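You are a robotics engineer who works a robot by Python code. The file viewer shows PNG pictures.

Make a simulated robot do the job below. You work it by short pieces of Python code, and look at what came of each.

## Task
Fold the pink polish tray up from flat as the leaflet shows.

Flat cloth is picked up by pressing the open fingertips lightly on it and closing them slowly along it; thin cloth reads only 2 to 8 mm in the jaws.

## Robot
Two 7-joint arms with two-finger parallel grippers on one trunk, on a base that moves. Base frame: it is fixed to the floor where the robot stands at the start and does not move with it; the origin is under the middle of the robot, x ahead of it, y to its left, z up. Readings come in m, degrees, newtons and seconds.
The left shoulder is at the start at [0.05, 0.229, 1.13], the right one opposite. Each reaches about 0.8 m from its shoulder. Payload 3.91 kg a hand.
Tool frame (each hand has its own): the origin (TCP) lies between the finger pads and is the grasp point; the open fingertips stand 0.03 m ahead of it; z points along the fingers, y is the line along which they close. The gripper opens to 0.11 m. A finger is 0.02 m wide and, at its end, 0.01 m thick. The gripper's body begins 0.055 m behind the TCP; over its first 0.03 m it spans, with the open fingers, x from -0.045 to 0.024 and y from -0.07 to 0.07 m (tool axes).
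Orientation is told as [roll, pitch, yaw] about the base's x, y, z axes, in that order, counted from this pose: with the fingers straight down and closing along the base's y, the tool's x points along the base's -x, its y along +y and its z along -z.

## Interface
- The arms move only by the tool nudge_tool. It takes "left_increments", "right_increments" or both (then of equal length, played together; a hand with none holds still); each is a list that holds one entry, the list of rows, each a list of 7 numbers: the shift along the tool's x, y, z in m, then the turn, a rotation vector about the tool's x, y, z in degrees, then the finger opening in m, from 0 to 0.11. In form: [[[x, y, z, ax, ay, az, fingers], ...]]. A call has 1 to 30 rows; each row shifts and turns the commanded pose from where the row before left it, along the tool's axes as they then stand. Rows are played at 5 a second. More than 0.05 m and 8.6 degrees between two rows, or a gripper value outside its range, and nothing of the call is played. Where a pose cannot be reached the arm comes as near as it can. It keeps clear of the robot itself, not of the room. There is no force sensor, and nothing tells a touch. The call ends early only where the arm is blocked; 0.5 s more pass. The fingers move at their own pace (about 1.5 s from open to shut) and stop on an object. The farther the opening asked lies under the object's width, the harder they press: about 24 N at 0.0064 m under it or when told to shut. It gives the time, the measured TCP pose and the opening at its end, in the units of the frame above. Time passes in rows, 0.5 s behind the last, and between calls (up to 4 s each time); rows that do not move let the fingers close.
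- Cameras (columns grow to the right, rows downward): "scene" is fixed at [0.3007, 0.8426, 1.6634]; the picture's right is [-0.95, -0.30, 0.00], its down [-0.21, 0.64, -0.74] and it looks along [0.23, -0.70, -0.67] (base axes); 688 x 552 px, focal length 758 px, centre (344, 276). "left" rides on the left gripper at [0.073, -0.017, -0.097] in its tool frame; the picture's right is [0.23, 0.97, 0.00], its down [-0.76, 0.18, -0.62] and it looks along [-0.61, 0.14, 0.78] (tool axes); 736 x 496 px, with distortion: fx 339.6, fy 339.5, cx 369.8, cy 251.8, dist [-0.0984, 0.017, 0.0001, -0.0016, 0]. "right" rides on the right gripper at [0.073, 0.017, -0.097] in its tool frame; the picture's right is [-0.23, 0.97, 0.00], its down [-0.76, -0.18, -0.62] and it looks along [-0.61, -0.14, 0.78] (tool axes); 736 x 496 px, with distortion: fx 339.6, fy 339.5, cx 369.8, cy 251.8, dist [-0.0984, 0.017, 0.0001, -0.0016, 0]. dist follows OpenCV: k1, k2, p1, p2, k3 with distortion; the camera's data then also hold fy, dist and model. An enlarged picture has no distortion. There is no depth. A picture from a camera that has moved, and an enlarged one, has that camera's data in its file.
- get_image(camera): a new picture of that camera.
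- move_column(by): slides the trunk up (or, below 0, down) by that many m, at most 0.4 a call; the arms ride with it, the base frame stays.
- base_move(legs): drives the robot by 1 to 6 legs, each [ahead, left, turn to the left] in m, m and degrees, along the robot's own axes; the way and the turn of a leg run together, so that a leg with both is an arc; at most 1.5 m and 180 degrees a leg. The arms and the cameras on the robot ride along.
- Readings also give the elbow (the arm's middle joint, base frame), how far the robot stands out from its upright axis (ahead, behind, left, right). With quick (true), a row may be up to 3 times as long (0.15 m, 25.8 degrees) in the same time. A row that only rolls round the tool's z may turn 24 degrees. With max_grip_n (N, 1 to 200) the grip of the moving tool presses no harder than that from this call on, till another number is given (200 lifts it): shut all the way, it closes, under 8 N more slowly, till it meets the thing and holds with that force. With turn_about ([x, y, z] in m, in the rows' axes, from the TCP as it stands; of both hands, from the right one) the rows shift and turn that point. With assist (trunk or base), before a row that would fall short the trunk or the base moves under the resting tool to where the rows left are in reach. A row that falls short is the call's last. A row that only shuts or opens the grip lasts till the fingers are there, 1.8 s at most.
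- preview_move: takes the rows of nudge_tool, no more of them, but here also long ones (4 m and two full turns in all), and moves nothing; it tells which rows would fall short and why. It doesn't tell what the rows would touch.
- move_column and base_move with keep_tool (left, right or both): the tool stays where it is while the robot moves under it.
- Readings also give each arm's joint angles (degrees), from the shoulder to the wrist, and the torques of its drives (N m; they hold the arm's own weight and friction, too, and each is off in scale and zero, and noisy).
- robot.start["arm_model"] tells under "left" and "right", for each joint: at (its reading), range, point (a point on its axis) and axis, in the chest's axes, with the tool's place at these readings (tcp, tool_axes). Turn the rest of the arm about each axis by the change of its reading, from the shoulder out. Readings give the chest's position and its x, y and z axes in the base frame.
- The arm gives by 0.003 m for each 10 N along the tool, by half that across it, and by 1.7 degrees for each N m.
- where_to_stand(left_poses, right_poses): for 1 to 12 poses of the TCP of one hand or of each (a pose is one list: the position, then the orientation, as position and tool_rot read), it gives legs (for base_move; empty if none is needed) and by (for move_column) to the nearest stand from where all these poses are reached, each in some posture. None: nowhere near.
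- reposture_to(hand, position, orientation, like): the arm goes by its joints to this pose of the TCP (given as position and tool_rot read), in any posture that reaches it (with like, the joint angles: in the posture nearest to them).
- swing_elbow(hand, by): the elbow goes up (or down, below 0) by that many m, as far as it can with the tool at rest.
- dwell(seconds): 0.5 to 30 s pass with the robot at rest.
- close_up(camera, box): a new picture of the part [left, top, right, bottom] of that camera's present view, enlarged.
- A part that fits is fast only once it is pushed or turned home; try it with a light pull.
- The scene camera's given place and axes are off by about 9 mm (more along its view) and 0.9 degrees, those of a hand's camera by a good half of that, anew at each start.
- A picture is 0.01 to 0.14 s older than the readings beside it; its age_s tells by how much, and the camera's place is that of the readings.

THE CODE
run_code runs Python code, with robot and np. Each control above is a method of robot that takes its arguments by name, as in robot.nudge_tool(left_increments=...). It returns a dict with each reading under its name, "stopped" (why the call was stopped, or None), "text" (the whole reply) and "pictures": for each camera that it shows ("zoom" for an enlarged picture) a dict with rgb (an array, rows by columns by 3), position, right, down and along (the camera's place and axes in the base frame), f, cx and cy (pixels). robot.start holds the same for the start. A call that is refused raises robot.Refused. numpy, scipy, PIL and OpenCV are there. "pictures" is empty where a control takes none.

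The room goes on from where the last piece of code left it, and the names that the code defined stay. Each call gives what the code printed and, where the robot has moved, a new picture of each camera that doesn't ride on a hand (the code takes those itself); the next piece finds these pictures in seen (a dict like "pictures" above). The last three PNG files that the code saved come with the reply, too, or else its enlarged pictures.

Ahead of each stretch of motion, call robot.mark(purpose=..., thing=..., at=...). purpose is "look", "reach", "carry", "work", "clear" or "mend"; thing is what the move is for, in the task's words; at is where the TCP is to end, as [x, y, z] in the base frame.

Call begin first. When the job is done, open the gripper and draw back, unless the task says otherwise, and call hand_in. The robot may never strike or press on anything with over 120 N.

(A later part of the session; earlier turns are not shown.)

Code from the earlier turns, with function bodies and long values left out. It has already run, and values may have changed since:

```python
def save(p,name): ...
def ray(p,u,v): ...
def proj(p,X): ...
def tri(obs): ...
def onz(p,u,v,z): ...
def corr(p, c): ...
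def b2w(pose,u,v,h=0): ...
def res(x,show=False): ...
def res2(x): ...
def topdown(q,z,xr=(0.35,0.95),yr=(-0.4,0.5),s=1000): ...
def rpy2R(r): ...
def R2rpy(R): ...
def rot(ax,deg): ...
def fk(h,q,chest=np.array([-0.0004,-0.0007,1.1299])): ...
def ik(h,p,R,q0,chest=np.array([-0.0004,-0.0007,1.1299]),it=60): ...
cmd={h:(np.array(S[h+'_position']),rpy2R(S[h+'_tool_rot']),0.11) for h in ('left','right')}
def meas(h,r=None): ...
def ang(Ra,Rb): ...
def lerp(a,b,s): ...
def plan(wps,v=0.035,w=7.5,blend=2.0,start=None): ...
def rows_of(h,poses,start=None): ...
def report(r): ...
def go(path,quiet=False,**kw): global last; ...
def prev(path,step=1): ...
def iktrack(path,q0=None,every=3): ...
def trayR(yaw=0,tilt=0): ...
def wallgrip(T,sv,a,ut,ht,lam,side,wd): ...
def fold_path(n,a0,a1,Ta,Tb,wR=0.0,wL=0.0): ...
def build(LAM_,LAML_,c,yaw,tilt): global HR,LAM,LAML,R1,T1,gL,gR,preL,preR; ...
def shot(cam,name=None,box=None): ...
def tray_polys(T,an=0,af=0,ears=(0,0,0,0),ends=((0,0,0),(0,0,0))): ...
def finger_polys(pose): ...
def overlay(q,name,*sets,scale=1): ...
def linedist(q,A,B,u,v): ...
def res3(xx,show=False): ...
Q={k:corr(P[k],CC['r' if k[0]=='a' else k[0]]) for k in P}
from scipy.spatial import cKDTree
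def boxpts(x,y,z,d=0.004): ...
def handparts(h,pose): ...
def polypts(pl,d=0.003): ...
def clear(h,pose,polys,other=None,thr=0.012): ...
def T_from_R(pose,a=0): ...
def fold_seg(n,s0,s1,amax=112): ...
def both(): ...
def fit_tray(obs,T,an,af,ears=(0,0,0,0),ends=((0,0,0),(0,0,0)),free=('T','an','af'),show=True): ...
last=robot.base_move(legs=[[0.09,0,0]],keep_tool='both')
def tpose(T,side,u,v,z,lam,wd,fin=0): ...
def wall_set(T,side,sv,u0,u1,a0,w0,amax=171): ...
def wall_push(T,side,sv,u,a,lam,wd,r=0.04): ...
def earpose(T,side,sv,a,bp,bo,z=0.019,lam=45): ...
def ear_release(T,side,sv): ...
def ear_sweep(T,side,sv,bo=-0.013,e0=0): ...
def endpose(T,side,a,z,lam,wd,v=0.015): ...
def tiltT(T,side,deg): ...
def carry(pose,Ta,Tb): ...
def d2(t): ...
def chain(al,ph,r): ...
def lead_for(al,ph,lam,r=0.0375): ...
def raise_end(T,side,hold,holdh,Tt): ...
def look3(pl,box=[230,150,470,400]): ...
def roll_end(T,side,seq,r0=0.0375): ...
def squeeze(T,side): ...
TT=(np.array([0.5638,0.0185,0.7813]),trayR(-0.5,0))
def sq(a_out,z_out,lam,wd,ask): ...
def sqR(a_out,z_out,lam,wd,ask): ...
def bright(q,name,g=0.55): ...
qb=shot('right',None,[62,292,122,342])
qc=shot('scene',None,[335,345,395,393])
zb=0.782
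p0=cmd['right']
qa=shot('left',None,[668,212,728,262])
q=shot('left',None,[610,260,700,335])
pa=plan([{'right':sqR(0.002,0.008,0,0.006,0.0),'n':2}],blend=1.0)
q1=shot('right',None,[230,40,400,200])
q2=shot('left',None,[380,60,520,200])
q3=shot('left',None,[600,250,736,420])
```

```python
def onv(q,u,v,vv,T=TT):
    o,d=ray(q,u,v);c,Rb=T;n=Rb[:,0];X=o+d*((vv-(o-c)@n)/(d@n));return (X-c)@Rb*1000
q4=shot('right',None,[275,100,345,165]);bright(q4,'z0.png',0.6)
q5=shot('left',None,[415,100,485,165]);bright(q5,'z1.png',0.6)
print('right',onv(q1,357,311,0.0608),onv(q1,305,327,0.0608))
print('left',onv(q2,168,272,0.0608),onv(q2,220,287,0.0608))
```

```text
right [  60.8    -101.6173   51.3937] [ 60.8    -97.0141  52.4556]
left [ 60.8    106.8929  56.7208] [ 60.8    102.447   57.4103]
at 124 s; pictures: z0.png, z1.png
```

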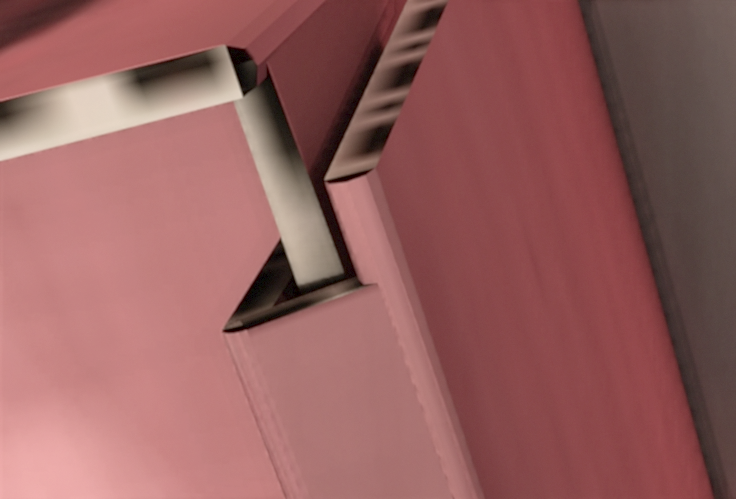

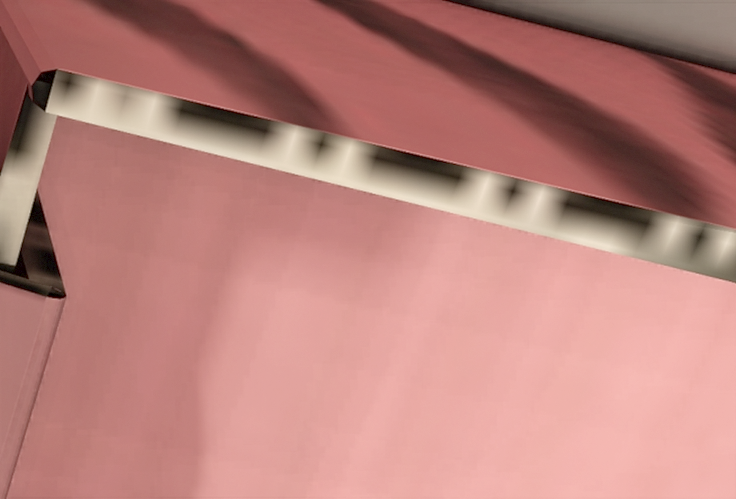

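```python
q5=shot('left',None,[390,100,460,165]);bright(q5,'z1.png',0.6)
print('right top',onv(q4,363,285,0.0608),onv(q4,248,330,0.0608),onv(q4,224,331,0.0608))
print('right wall top',onv(q4,326,181,0.0664),onv(q4,369,175,0.0664))
q6=shot('scene',None,[262,322,322,370]);bright(q6,'z2.png',0.5)
```

```text
right top [  60.8    -101.5557   51.2676] [ 60.8    -97.6873  53.2538] [ 60.8    -96.7121  52.7549]
right wall top [  66.4    -103.4586   58.956 ] [  66.4    -104.9288   59.4396]
at 124 s; pictures: z1.png, z2.png
```

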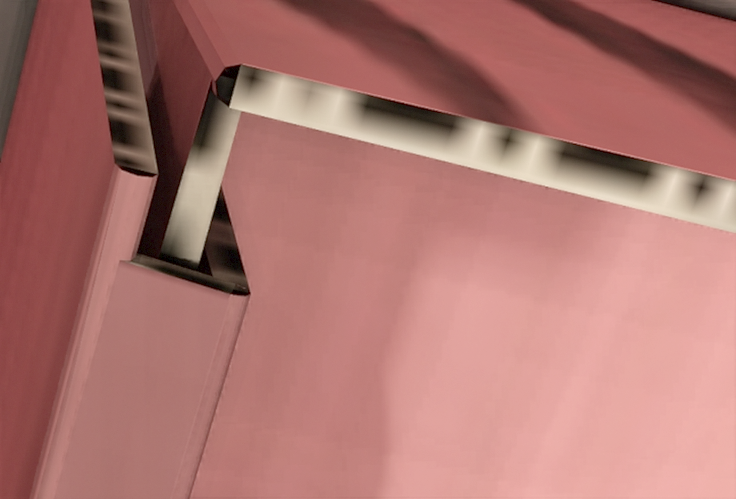

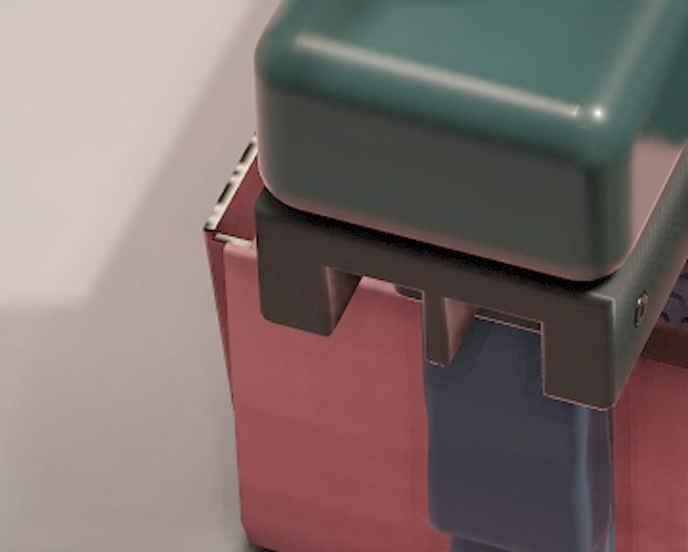

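```python
a_,b_=onv(q5,132,261,0.0608),onv(q5,229,292,0.0608);print('left top',a_,b_,np.degrees(np.arctan2(b_[2]-a_[2],a_[1]-b_[1])))
def poke(T,u,v,z,lean,psi,wd=0.0):
    """closed fingertips' lowest edge at (u,v,z); pointing forward-right by azimuth psi, camera on top"""
    c,Rb=T;ev,eu,en=Rb.T;hd=ev*np.cos(np.radians(psi))-eu*np.sin(np.radians(psi));cl,sl=np.cos(np.radians(lean)),np.sin(np.radians(lean))
    zz=hd*sl-en*cl;xx=hd*cl+en*sl
    tip=c+u*eu+v*ev+z*en+0.0088*xx*(lean>1)
    return (tip-0.03*zz,np.stack([xx,np.cross(zz,xx),zz],1),wd)
done=tray_polys(TT,83,84,(90,90,90,90),((90,90,90),(90,90,90)))
for lean,psi in[(50,30),(55,35),(45,35),(55,20)]:
    pk=poke(TT,-0.1012,-0.046,0.0605,lean,psi)
    upL=(cmd['left'][0]+[0,0,0.06],cmd['left'][1],0.01)
    pa=plan([{'left':upL},{'left':(pk[0]+[0,0,0.02],pk[1],0)},{'left':pk}])
    print(lean,psi,clear('left',pk,done,cmd['right']));prev(pa)
    hp=handparts('left',pk);hr=cKDTree(np.concatenate(list(handparts('right',cmd['right']).values())));print({k:round(hr.query(v)[0].min(),3) for k,v in hp.items()})
q,e,a=ik('left',pk[0],pk[1],last['left_joint angles'],np.array(last['chest position']));print(q,fk('left',q,np.array(last['chest position']))[2][[3,5]],last['right_elbow'])
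```

```text
left top [ 60.8    106.9233  56.8916] [ 60.8    103.1715  57.8207] 13.908574763554274
50 30 ['f-1-ear-1-1:6', 'f-1-end-1:5', 'f-1-spine-1:2', 'f-1-flap-1:2', 'f-1-OTHER:15', 'f1-ear-1-1:5', 'f1-end-1:2', 'f1-spine-1:2', 'f1-flap-1:3', 'f1-OTHER:21', 'cam-OTHER:28']
12 rows: every row is in reach
{'f-1': np.float64(0.015), 'f1': np.float64(0.021), 'body': np.float64(0.041), 'cam': np.float64(0.028), 'wrist': np.float64(0.083)}
55 35 ['f-1-ear-1-1:6', 'f-1-end-1:5', 'f-1-spine-1:2', 'f-1-flap-1:2', 'f-1-OTHER:16', 'f1-ear-1-1:5', 'f1-end-1:2', 'f1-spine-1:2', 'f1-flap-1:3', 'f1-OTHER:22']
13 rows: left hand would fall short: row 12, 13 (row 12: joint 5 at its end (1 is at the shoulder); short by 0.007 m and 2.0 degrees; another posture of the arm reaches the last pose; with assist the robot looks for a place from which the rows are in reach)
{'f-1': np.float64(0.016), 'f1': np.float64(0.022), 'body': np.float64(0.043), 'cam': np.float64(0.039), 'wrist': np.float64(0.087)}
45 35 ['f-1-ear-1-1:6', 'f-1-end-1:5', 'f-1-spine-1:2', 'f-1-flap-1:2', 'f-1-OTHER:13', 'f1-ear-1-1:5', 'f1-end-1:2', 'f1-spine-1:2', 'f1-flap-1:3', 'f1-OTHER:19', 'body-OTHER:29', 'cam-OTHER:12']
12 rows: every row is in reach
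{'f-1': np.float64(0.013), 'f1': np.float64(0.019), 'body': np.float64(0.029), 'cam': np.float64(0.012), 'wrist': np.float64(0.07)}
55 20 ['f-1-ear-1-1:6', 'f-1-end-1:4', 'f-1-spine-1:2', 'f-1-flap-1:2', 'f-1-OTHER:19', 'f1-ear-1-1:5', 'f1-end-1:2', 'f1-spine-1:2', 'f1-flap-1:3', 'f1-OTHER:21']
13 rows: every row is in reach
{'f-1': np.float64(0.019), 'f1': np.float64(0.021), 'body': np.float64(0.055), 'cam': np.float64(0.046), 'wrist': np.float64(0.096)}
[ 106.0778   -9.8679 -133.8626  114.7555 -153.2335   70.0354  136.0312] [[ 0.4342  0.1601  1.2011]
 [ 0.3529 -0.0209  0.9752]] [0.3911, -0.3192, 0.9774]
at 124 s; pictures: scene
```

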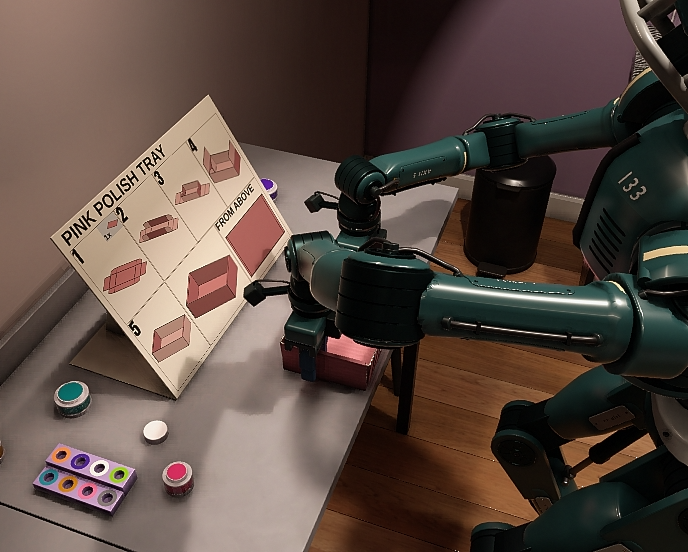

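```python
pL=cmd['left'];Rv=pL[1];xy=np.array([pL[0][0],0.1240])
def vt(z,w): return (np.array([*xy,z+0.03]),Rv,w)
wps=[{'left':(pL[0]+[0,0,0.05],Rv,0.036),'n':2},{'left':vt(0.853,0.0),'n':3},{'left':vt(0.843,0.0),'n':1.5},{'left':vt(0.8315,0.0),'n':3}]
pa=plan(wps,blend=1.0,v=0.025);pa['left']+=[pa['left'][-1]]
print([np.round([p[0][2]-0.03,p[2]],3).tolist() for p in pa['left']])
robot.mark(purpose='work',thing='left end flap of the pink polish tray (press home from above)',at=vt(0.840,0)[0].tolist())
go(pa)
q5=shot('left',None,[300,80,500,260]);bright(q5,'z0.png',0.6)
qb=shot('right',None,[62,292,122,342]);bright(qb,'z1.png',0.45)
q6=shot('scene',None,[262,310,382,406]);bright(q6,'z2.png',0.6)
```

```text
[[0.814, 0.039], [0.838, 0.037], [0.852, 0.031], [0.853, 0.02], [0.853, 0.009], [0.851, 0.001], [0.845, 0.0], [0.841, 0.0], [0.837, 0.0], [0.833, 0.0], [0.832, 0.0], [0.832, 0.0]]
t 127.4 stopped None
left [0.5795 0.1231 0.8686] err mm [-0.2 -0.9  7.1] deg [-0.3 -0.3 -0. ] w 0.0002 q [105.2, 24.1, -125.4, 90.5, -74.6, 61.4, 57.6] tq [8.99, 0.74, 0.57, -0.68, -0.4, -0.24, -0.04]
right [ 0.5778 -0.0854  0.8205] err mm [-0.1 -0.8  1.2] deg [-0.  -0.2 -0. ] w 0.006 q [56.7, 20.2, -63.9, 85.0, -122.6, 98.6, 55.5] tq [9.33, 0.46, 6.29, 4.48, 0.42, 0.25, 0.03]
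at 127 s; pictures: scene, z0.png, z1.png, z2.png
```

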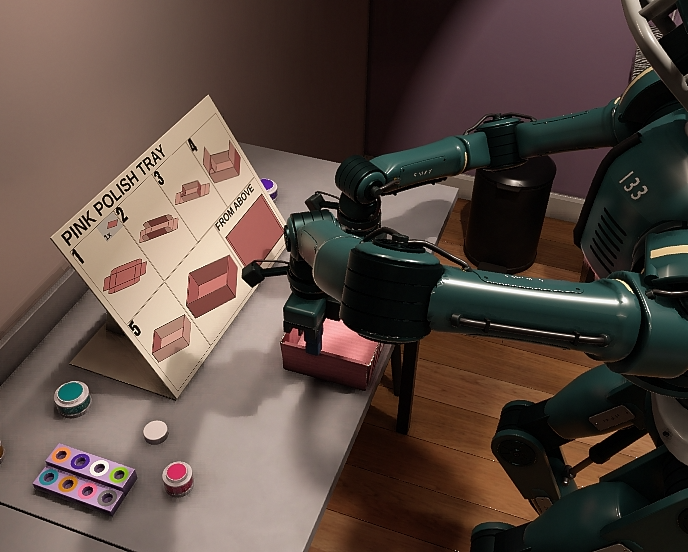

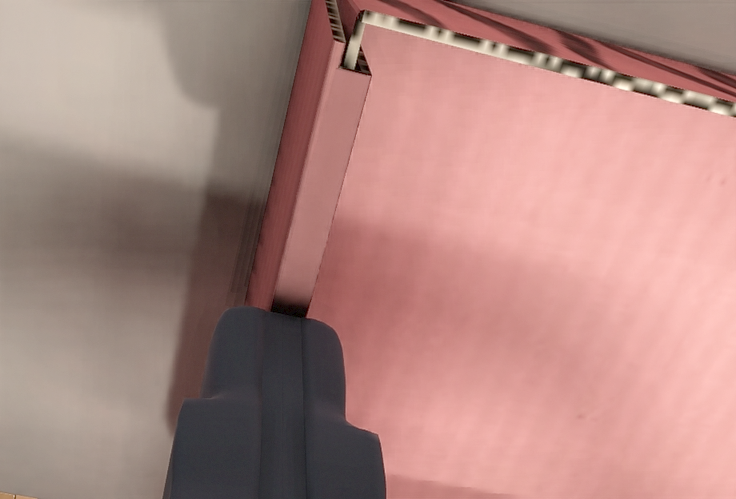

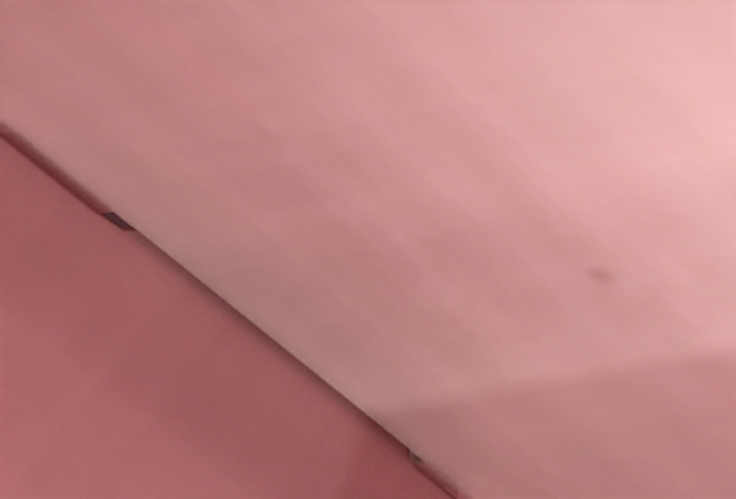

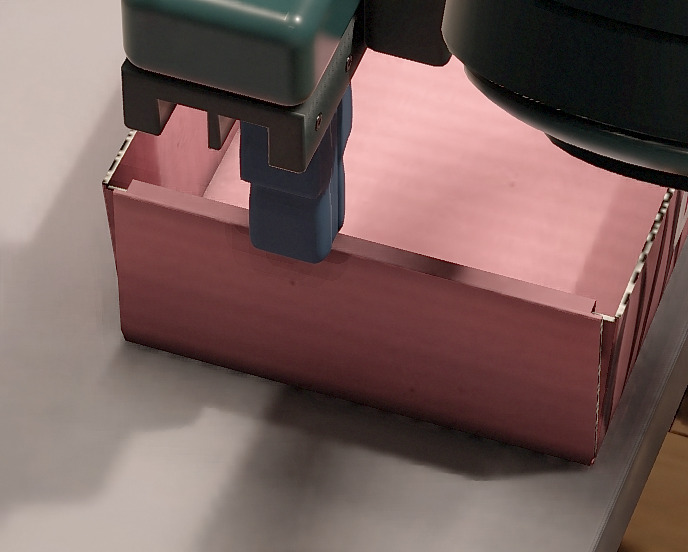

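```python
LE,PS=50,24
ab=poke(TT,-0.1012,-0.045,0.069,LE,PS);dn=poke(TT,-0.1012,-0.045,0.049,LE,PS)
hR=(cmd['right'][0],cmd['right'][1],0.0)
wps=[{'left':vt(0.856,0.0),'right':hR,'n':1.5},{'left':(lambda m:(m[0]+[0,0,0.02],m[1],0))(lerp(vt(0.856,0),ab,0.8))},{'left':ab,'n':2}]
pa=plan(wps,blend=1.5,v=0.025)
chk={h:pa[h]+([dn] if h=='left' else [hR]) for h in pa}
for i in range(2,len(pa['left'])): print(i,clear('left',pa['left'][i],done,hR,thr=0.008))
r=prev(chk)
if 'every row' in r['text']:
    robot.mark(purpose='reach',thing='right end flap of the pink polish tray (top strip)',at=ab[0].tolist())
    go(pa,max_grip_n=4)
    Q['m1']=shot('left');overlay(Q['m1'],'z0.png',done,both(),scale=1.3)
    q=shot('left',None,[270,110,470,300]);bright(q,'z1.png',0.6)
    qb=shot('right',None,[62,292,122,342]);bright(qb,'z2.png',0.45)
```

```text
2 []
3 []
4 ['body-OTHER:24']
5 ['body-OTHER:26']
6 ['f-1-OTHER:24', 'f1-OTHER:14', 'body-OTHER:25']
7 ['f-1-OTHER:3', 'f1-OTHER:3', 'cam-OTHER:26']
8 ['f-1-OTHER:7', 'f1-OTHER:1', 'cam-OTHER:16']
9 ['f-1-OTHER:1', 'f1-OTHER:1', 'cam-OTHER:18']
10 ['f-1-OTHER:7', 'f1-OTHER:10', 'cam-OTHER:27']
11 ['f-1-OTHER:11', 'f1-OTHER:14']
13 rows: every row is in reach
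t 130.8 stopped None
left [ 0.5022 -0.0734  0.8754] err mm [ 0.   1.7 -0.9] deg [-0.2  0.1 -0. ] w 0.0002 q [100.9, -0.3, -126.5, 115.0, -152.2, 66.2, 120.3] tq [11.54, 2.66, 3.81, -0.16, -0.77, 0.22, -0.02]
right [ 0.5781 -0.0852  0.8202] err mm [ 0.2 -0.6  0.9] deg [-0.1  0.2  0. ] w 0.0062 q [56.4, 20.0, -64.1, 84.4, -122.7, 98.3, 55.2] tq [9.39, 0.19, 6.36, 4.04, 0.24, -0.04, 0.07]
at 131 s; pictures: scene, z0.png, z1.png, z2.png
```

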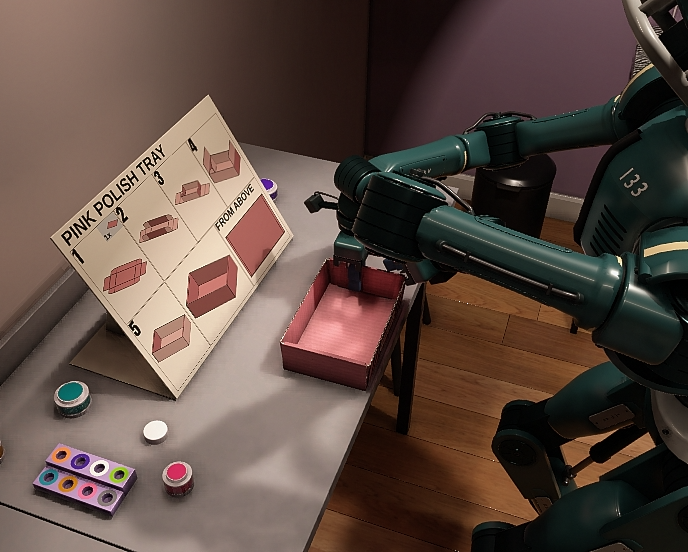

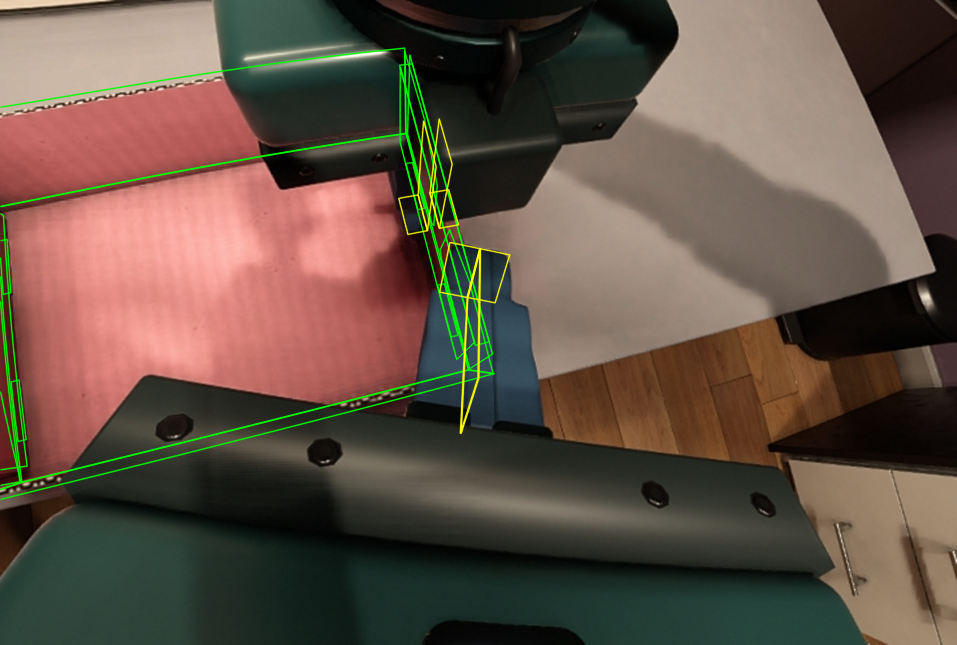

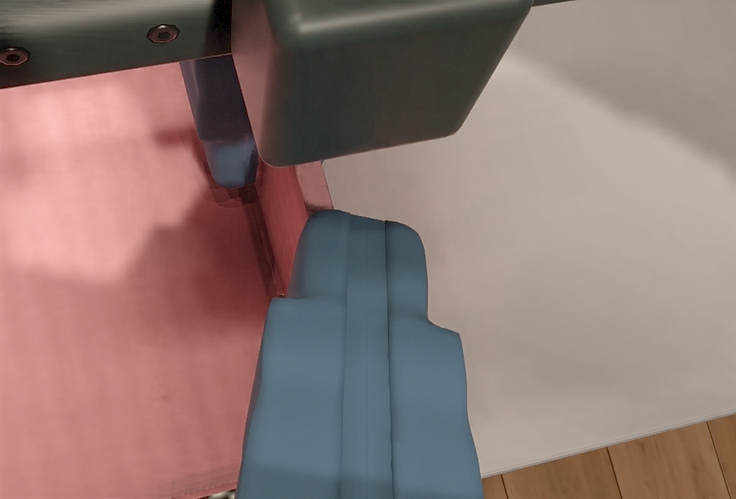

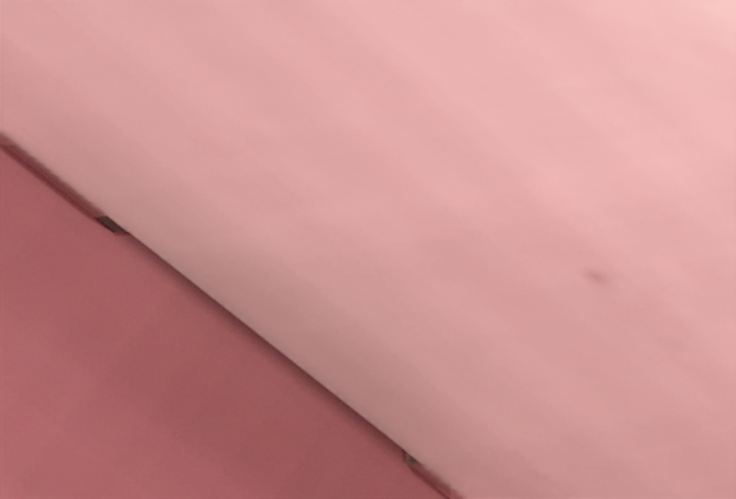

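```python
def on_z_tray(q,u,v,z): return (onz(q,u,v,z)-TT[0])@TT[1]*1000
print('spine inner/outer edge',on_z_tray(q,296,168,0.8395),on_z_tray(q,322,162,0.838),on_z_tray(q,308,205,0.8395),on_z_tray(q,333,205,0.838))
p,R,w=meas('left');print('tip low edge',(p+R@np.array([-0.0088,0,0.03])-TT[0])@TT[1]*1000)
# the right gripper's side box, from this picture
pr,Rr,_=meas('right')
for u,v in[(268,166),(458,132)]:
    o,d=ray(q,u,v);n=Rr[:,0];X=o+d*((-0.045-(o-pr)@n)/(d@n));print('box corner (right tool frame)',(X-pr)@Rr)
overlay(q,'z0.png',done,finger_polys(meas('left')))
```

```text
spine inner/outer edge [ -13.4741 -100.3861   58.2   ] [ -12.6176 -106.0967   56.7   ] [ -21.3335 -100.7625   58.2   ] [ -21.777  -105.9284   56.7   ]
tip low edge [-45.0079 -99.569   68.0754]
box corner (right tool frame) [-0.045  -0.0155 -0.0612]
box corner (right tool frame) [-0.045   0.0139 -0.0608]
at 131 s; pictures: z0.png
```

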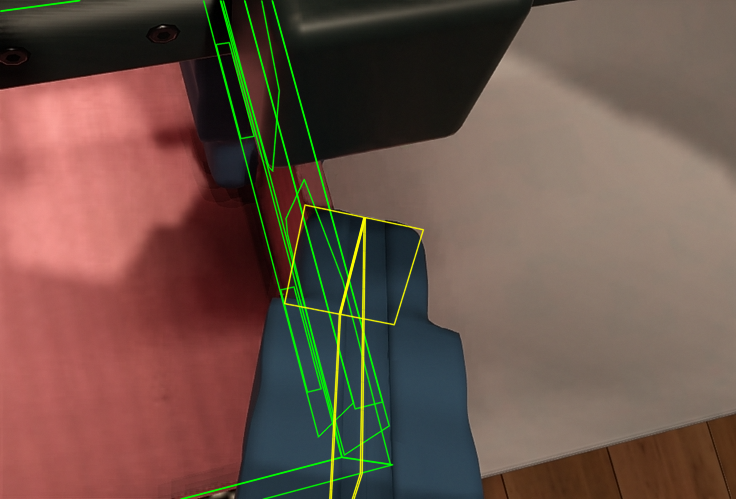

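```python
_hp=handparts
def handparts(h,pose):
    o=_hp(h,pose);p,R,w=pose
    o['body']=p+np.r_[boxpts((-.024,.024),(-.07,.07),(-.11,-.055),.006),boxpts((-.045,-.024),(-.017,.017),(-.115,-.06),.004)]@R.T
    return o
for i in range(6,12): print(i,clear('left',pa['left'][i],{},hR))
dn=poke(TT,-0.1022,-0.045,0.0485,LE,PS)
pa=plan([{'left':poke(TT,-0.1022,-0.045,0.061,LE,PS),'n':1.2},{'left':dn,'n':3}],blend=1.0);pa['left']+=[pa['left'][-1]]
robot.mark(purpose='mend',thing='right end flap of the pink polish tray (press home from above)',at=(dn[0]+[0,0,0.008]).tolist())
go(pa)
q4=shot('right',None,[275,100,345,165]);bright(q4,'z0.png',0.6)
q6=shot('scene',None,[318,255,408,327]);bright(q6,'z1.png',0.5)
q=shot('left',None,[270,110,470,300]);bright(q,'z2.png',0.5)
```

```text
6 ['f-1-OTHER:24', 'f1-OTHER:14', 'body-OTHER:25']
7 ['f-1-OTHER:3', 'f1-OTHER:3', 'cam-OTHER:26']
8 ['f-1-OTHER:7', 'f1-OTHER:10', 'cam-OTHER:16']
9 ['f-1-OTHER:7', 'f1-OTHER:1', 'cam-OTHER:18']
10 ['f-1-OTHER:7', 'f1-OTHER:10', 'cam-OTHER:27']
11 ['f-1-OTHER:11', 'f1-OTHER:13']
t 132.3 stopped None
left [ 0.5036 -0.0767  0.8656] err mm [ 1.5 -0.6  9.8] deg [-0.9 -1.2  0.1] w 0.0002 q [99.0, -1.3, -127.9, 113.6, -155.4, 67.1, 122.1] tq [4.14, 0.94, -2.58, 1.74, 1.93, -1.27, 0.05]
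right [ 0.5779 -0.0851  0.8198] err mm [ 0.  -0.5  0.5] deg [-0.3  0.2 -0.1] w 0.0065 q [56.5, 19.9, -64.2, 84.2, -122.7, 98.4, 55.2] tq [9.84, -0.44, 6.28, 4.4, 0.61, 0.3, 0.05]
at 132 s; pictures: scene, z0.png, z1.png, z2.png
```

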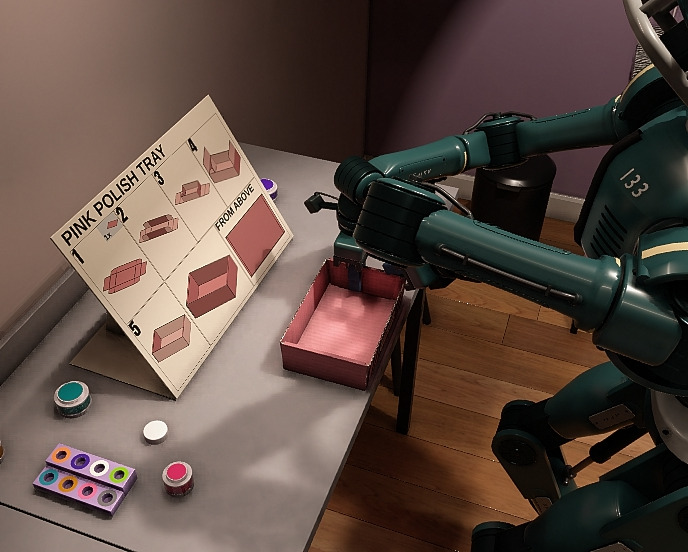

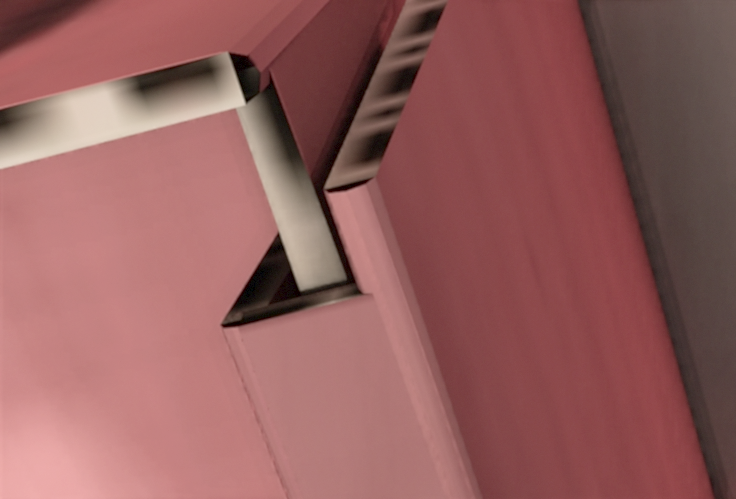

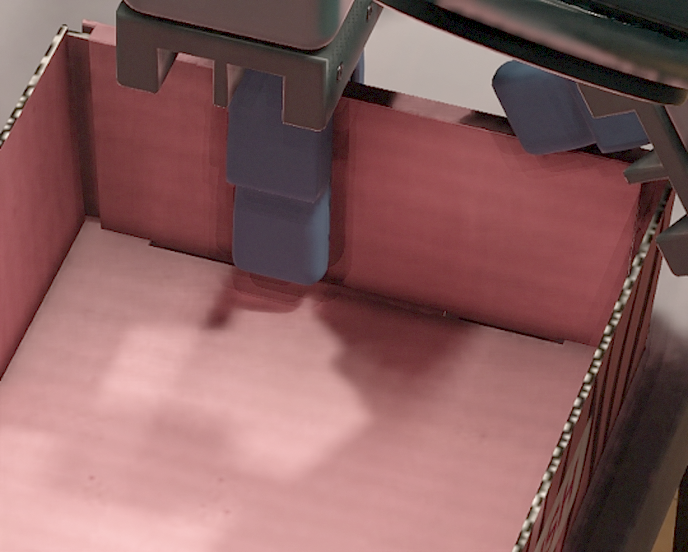

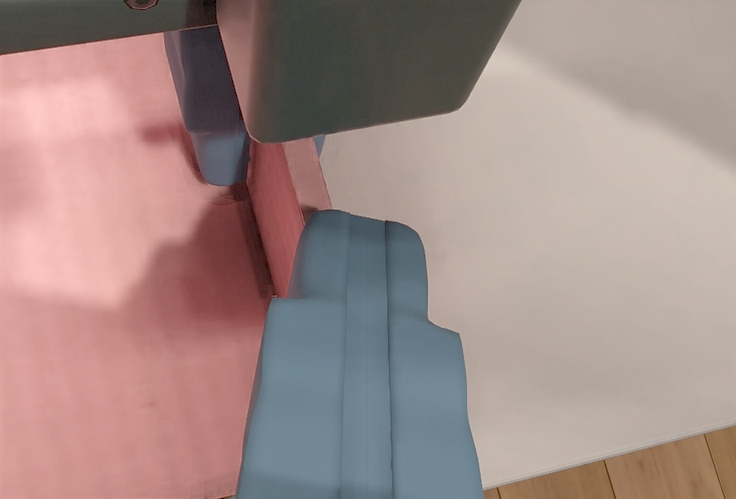

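```python
oR=(cmd['right'][0],cmd['right'][1],0.04)
l1=poke(TT,-0.1012,-0.047,0.066,LE,PS);l2=(l1[0]-0.04*l1[1][:,2]+[0,0.01,0],l1[1],0.0)
pa=plan([{'right':(oR[0],oR[1],0.018),'left':cmd['left'],'n':2.5},{'right':oR,'left':l1,'n':2},{'left':l2,'n':2}],blend=1.2)
for i in range(len(pa['left'])): print(i,[c for c in clear('left',pa['left'][i],{},pa['right'][i]) if 'OTHER' in c])
robot.mark(purpose='clear',thing='pink polish tray',at=l2[0].tolist())
go(pa,max_grip_n=200)
Q['m']=shot('right','z0.png');q6=shot('scene',None,[270,245,430,400]);bright(q6,'z1.png',0.7)
q4=shot('right',None,[230,40,470,340]);bright(q4,'z2.png',0.7)
```

```text
0 ['f-1-OTHER:24', 'f1-OTHER:28', 'cam-OTHER:30']
1 ['f-1-OTHER:24', 'f1-OTHER:28', 'cam-OTHER:30']
2 ['f-1-OTHER:24', 'f1-OTHER:28', 'cam-OTHER:30']
3 ['f-1-OTHER:20', 'f1-OTHER:24']
4 ['f-1-OTHER:16', 'f1-OTHER:19']
5 ['f-1-OTHER:14', 'f1-OTHER:18']
6 ['f-1-OTHER:25', 'f1-OTHER:28']
7 []
t 135.4 stopped None
left [ 0.4712 -0.053   0.8991] err mm [-1.1 -0.6  0.1] deg [-0.2  0.1  0.2] w 0.0002 q [104.8, 2.4, -124.8, 124.8, -150.7, 71.3, 122.3] tq [10.74, 1.83, 3.68, -0.01, -0.59, 0.47, -0.06]
right [ 0.5782 -0.0852  0.82  ] err mm [ 0.3 -0.6  0.7] deg [-0.2  0.2 -0.1] w 0.04 q [56.6, 20.0, -64.0, 84.5, -122.5, 98.6, 55.3] tq [9.94, -0.46, 6.56, 3.98, 0.25, -0.03, 0.05]
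at 135 s; pictures: scene, z0.png, z1.png, z2.png
```

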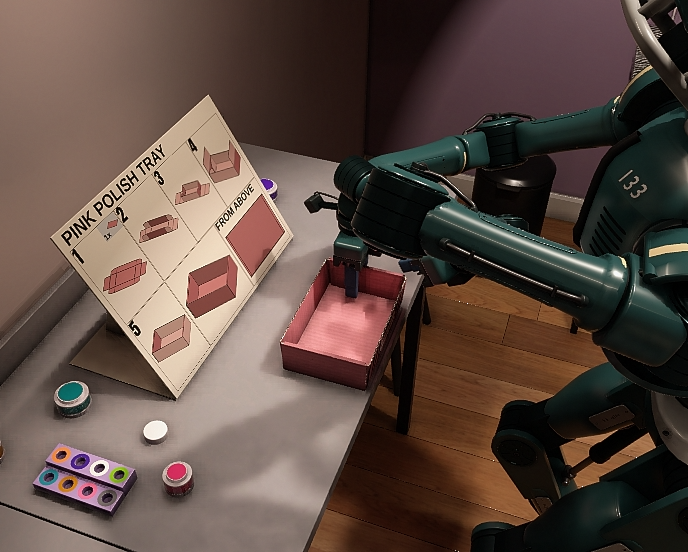

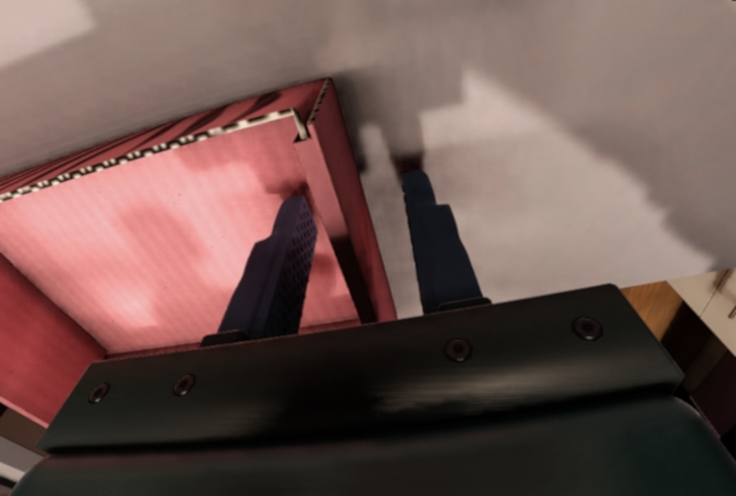

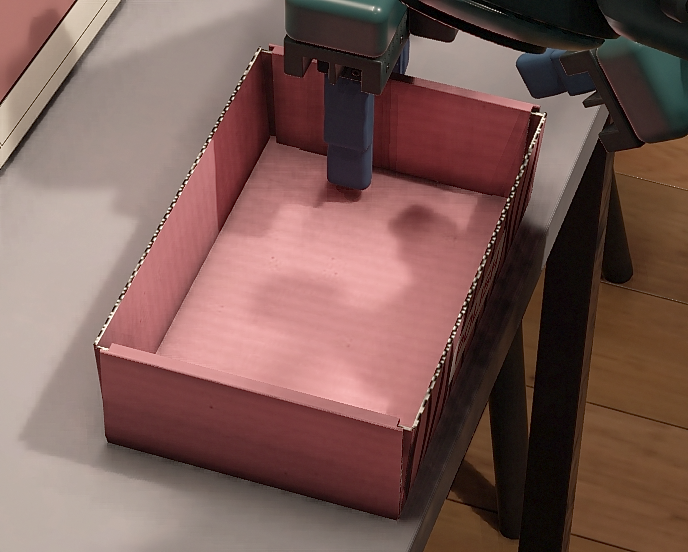

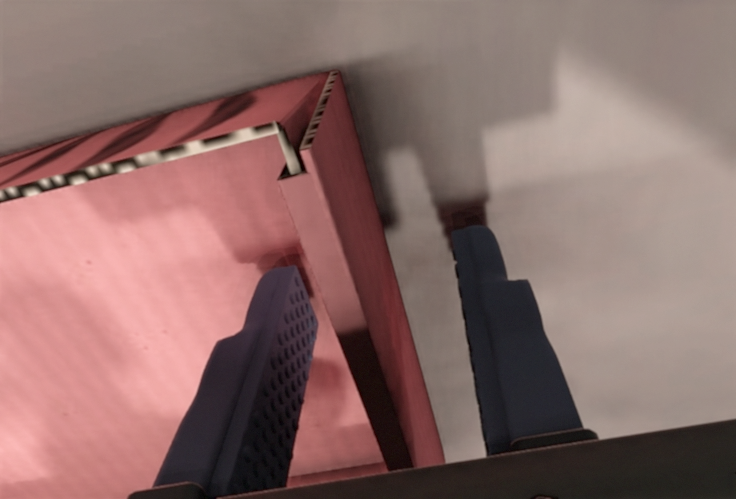

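```python
qs=shot('scene',None,[272,325,382,413]);bright(qs,'z0.png',0.6)
qt=shot('scene',None,[315,245,425,333]);bright(qt,'z1.png',0.6)
ql=shot('left');bright(ql,'z2.png',0.8)
```

```text
at 135 s; pictures: z0.png, z1.png, z2.png
```

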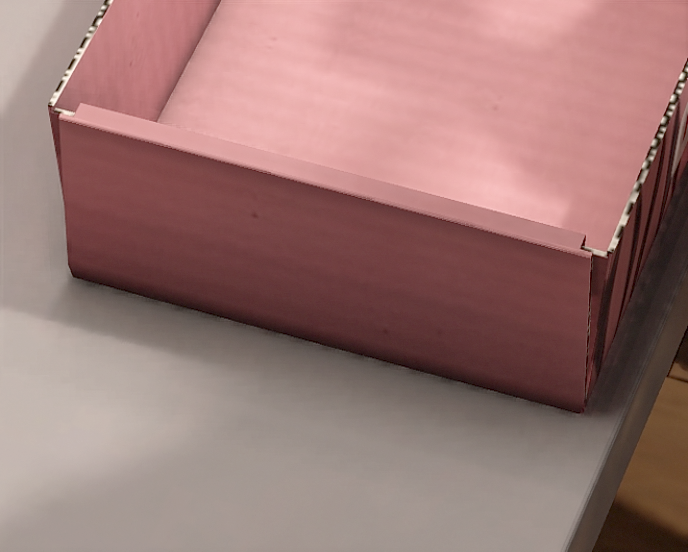

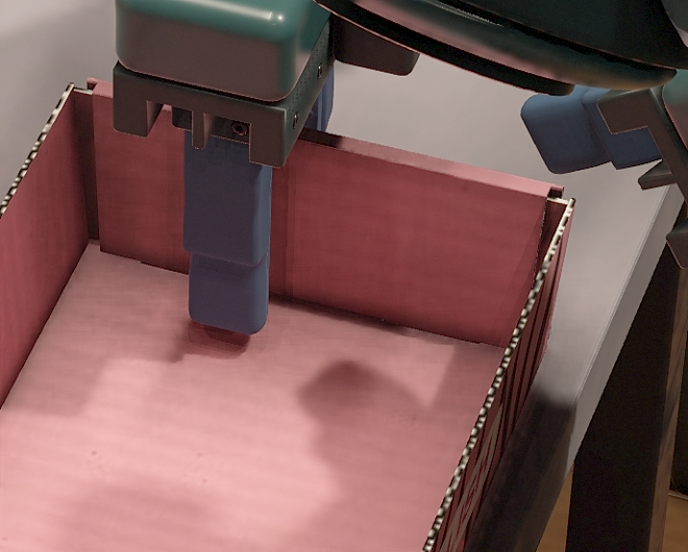

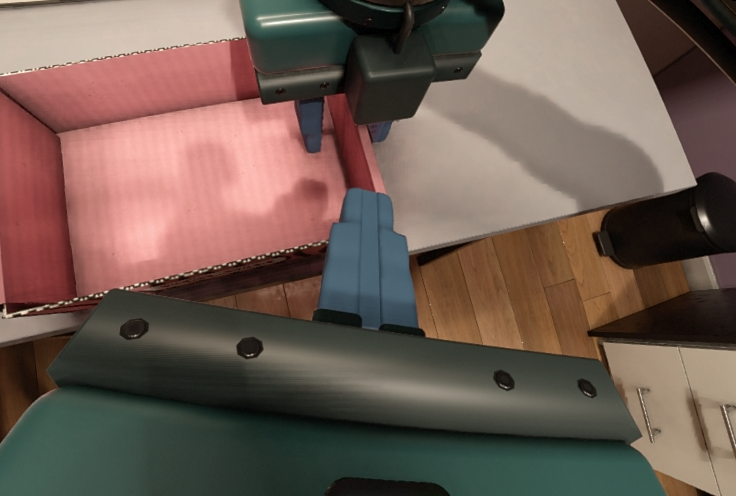

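```python
def tf(q,u,v,z): return (onz(q,u,v,z)-TT[0])@TT[1]*1000
zt_=0.8375
pts=dict(endtop_far=tf(qs,60,119,zt_),endtop_near=tf(qs,591,259,zt_),endbot_far=tf(qs,72,273,0.781),endbot_near=tf(qs,584,409,0.781),wall_far=tf(qs,51,104,0.836),wall_near=tf(qs,612,248,0.836),
 rwall_far=tf(qt,71,86,0.836),rwall_near=tf(qt,572,202,0.836))
for k,v in pts.items(): print(k,np.round(v,1))
mid=(pts['endtop_far'][0]+pts['endtop_near'][0])/2
print('far lean',np.degrees(np.arcsin((pts['wall_far'][0]-mid-67.1)/55.4)),'near lean',np.degrees(np.arcsin((mid-pts['wall_near'][0]-67.1)/55.4)))
print('left end wall lean',np.degrees(np.arcsin((pts['endtop_far'][1]+pts['endtop_near'][1]-pts['endbot_far'][1]-pts['endbot_near'][1])/2/56.5)))
```

```text
endtop_far [ 63.6 108.3  56.2]
endtop_near [-69.6 108.1  56.2]
endbot_far [ 63.4 107.   -0.3]
endbot_near [-69.2 105.8  -0.3]
wall_far [ 68.1 103.2  54.7]
wall_near [-72.9 101.9  54.7]
rwall_far [  68.4 -102.    54.7]
rwall_near [ -72.3 -102.4   54.7]
far lean 4.179518378992161 near lean 2.8613782622756214
left end wall lean 1.794389760832304
at 135 s; pictures: none, as the robot has not moved
```

```python
pR,pL=cmd['right'],cmd['left']
eR=(np.array([0.52,-0.24,0.96]),rot([1,0,0],15)@pR[1],0.09)
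eL=(np.array([0.46,0.20,0.97]),lerp(pL,vt(0.9,0),0.7)[1],0.09)
wps=[{'right':(pR[0]+[0,0,0.07],pR[1],0.04),'left':(pL[0]+[-0.005,0.06,0.025],lerp(pL,eL,0.15)[1],0.01)},{'right':eR,'left':eL}]
pa=plan(wps,blend=1.5,v=0.028)
bad=[]
for i in range(len(pa['left'])):
    c=clear('left',pa['left'][i],done,pa['right'][i],thr=0.008)+clear('right',pa['right'][i],done,thr=0.008);print(i,c)
    bad+=[k for k in c if int(k.split(':')[1])<(15 if 'OTHER' in k else 5)]
r=prev(pa)
if 'every row' in r['text'] and not bad:
    robot.mark(purpose='clear',thing='pink polish tray',at=eR[0].tolist())
    go(pa)
    q=shot('scene',None,[262,240,432,400]);bright(q,'z0.png',0.75)
    q=shot('scene',None,[325,255,415,327]);bright(q,'z1.png',0.5)
    Q['m']=shot('left','z2.png')
```

```text
0 []
1 []
2 []
3 []
4 []
5 []
6 []
7 []
8 []
9 []
10 []
11 []
12 rows: every row is in reach
t 139.3 stopped None
left [0.46   0.2006 0.9703] err mm [-0.   0.6  0.3] deg [-0.1  0.1 -0.1] w 0.0895 q [125.0, 57.4, -124.1, 134.1, -92.3, 66.6, 66.7] tq [8.98, -1.49, 3.91, -1.0, -0.28, -0.29, -0.04]
right [ 0.5195 -0.2383  0.9616] err mm [-0.5  1.7  1.6] deg [0.  0.2 0.1] w 0.0898 q [62.2, 57.2, -52.7, 109.3, -89.4, 96.4, 48.2] tq [7.25, 3.24, 7.16, 1.84, 0.43, -0.19, 0.06]
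at 139 s; pictures: scene, z0.png, z1.png, z2.png
```

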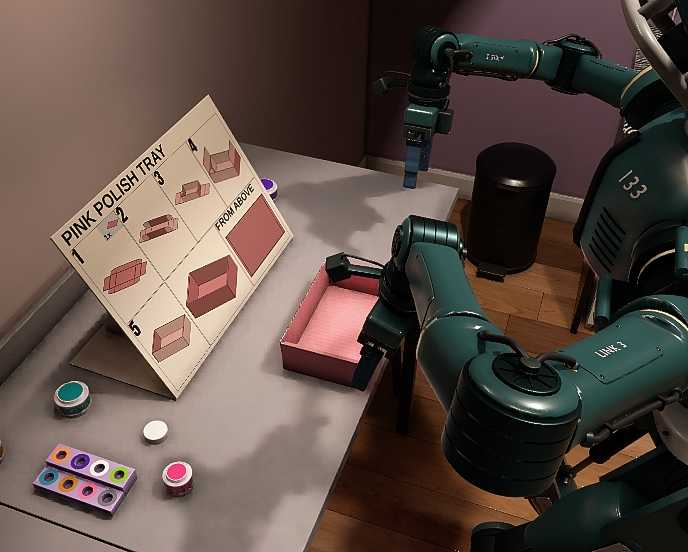

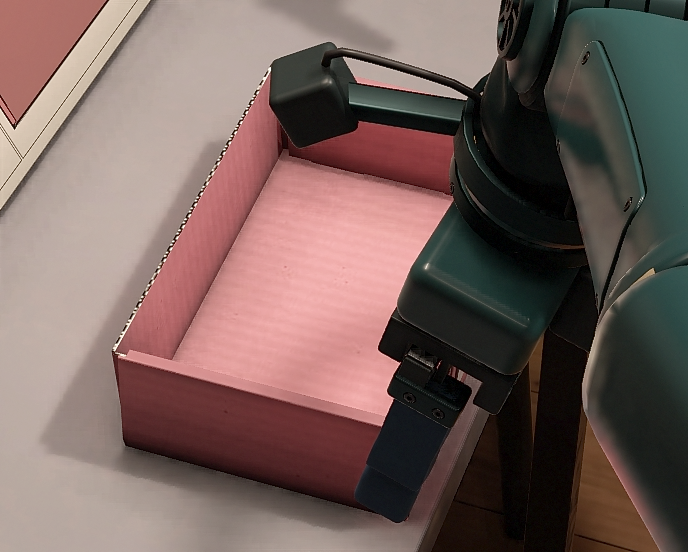

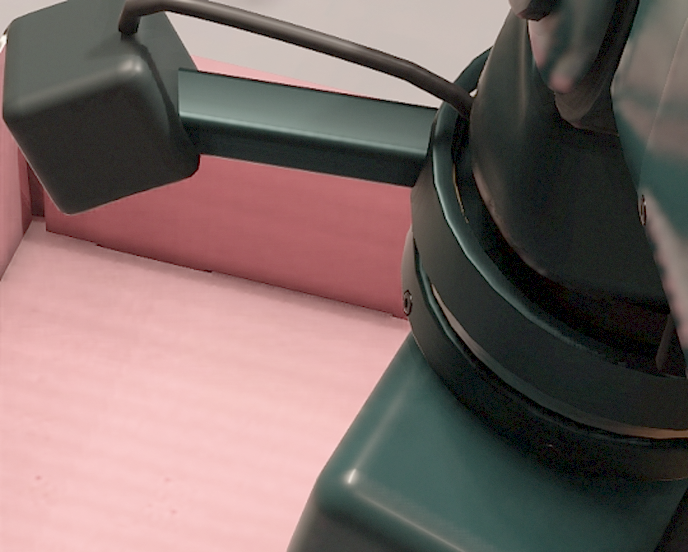

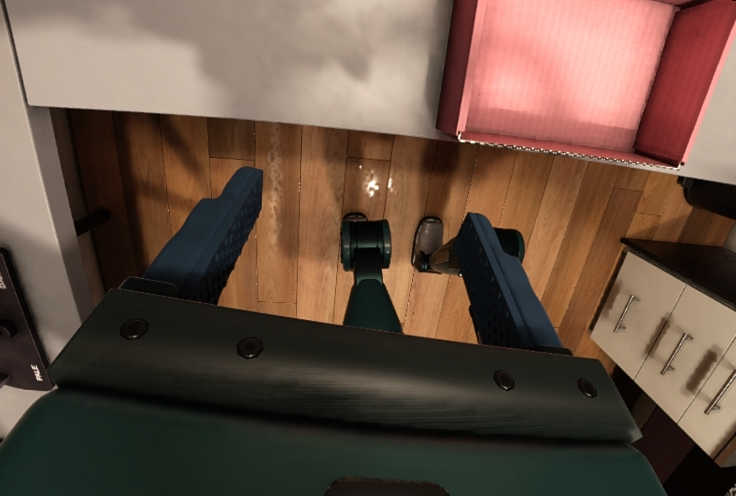

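```python
last=robot.dwell(seconds=5)
q=shot('right','z0.png')
for cam,side,nm in(('left',-1,'z1.png'),('right',1,'z2.png')):
    c=shot(cam);uv=proj(c,[TT[0]+TT[1]@np.array([v,side*0.1,0.005]) for v in(-0.06,0.06)]);m=uv.mean(0);print(cam,uv)
    box=[max(0,m[0]-70),max(0,m[1]-80),min(736,m[0]+70),min(496,m[1]+80)]
    if box[2]>box[0]+20 and box[3]>box[1]+20: bright(shot(cam,None,[float(b) for b in box]),nm,0.6)
```

```text
left [[638.3427 146.88  ]
 [682.8779  10.0708]]
right [[118.6611 169.4239]
 [ 48.5237  64.0951]]
at 144 s; pictures: scene, z0.png, z1.png, z2.png
```

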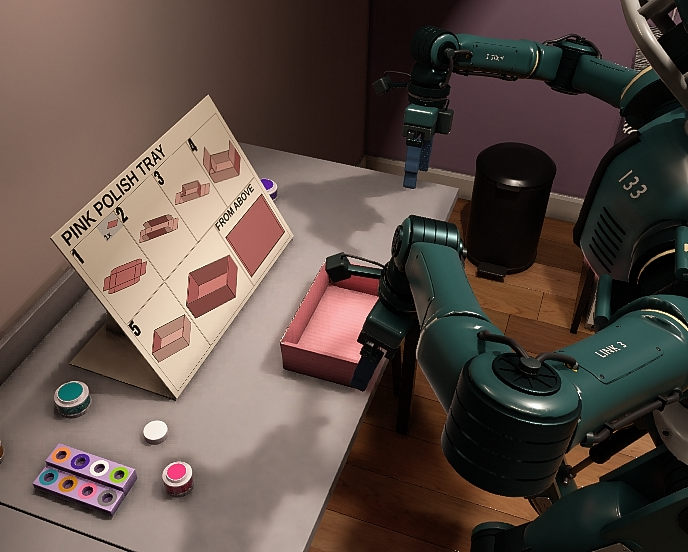

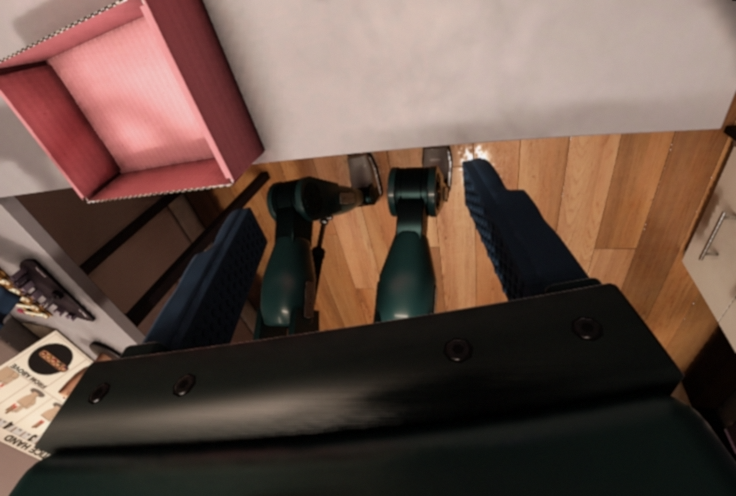

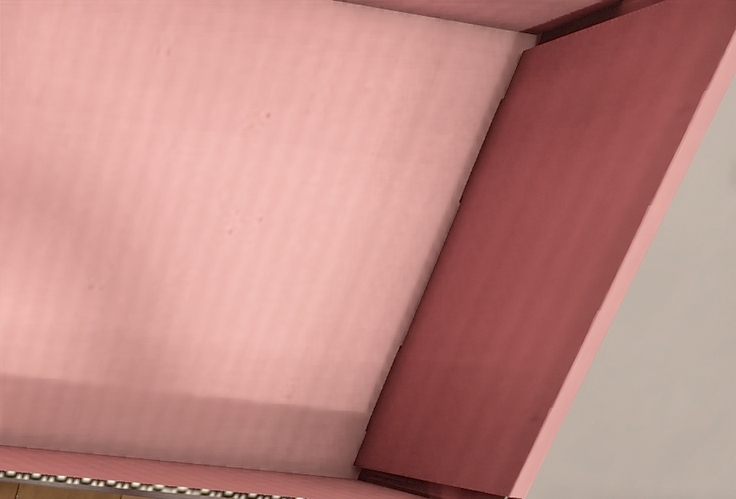

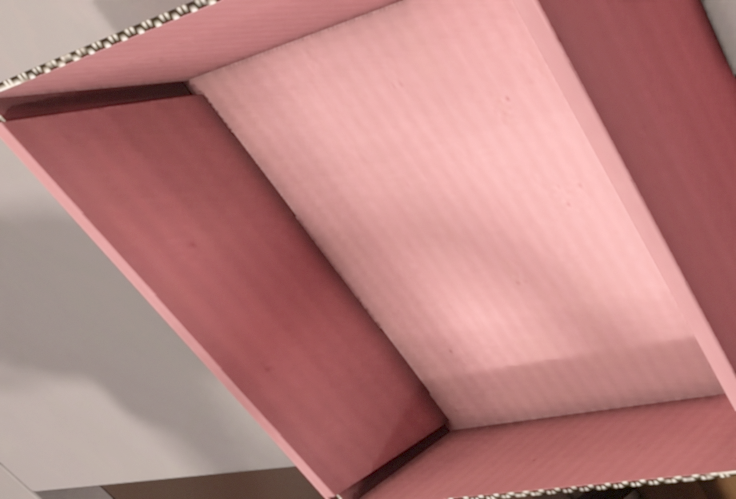

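Request:
hand_in()

```text
Handed in.
```

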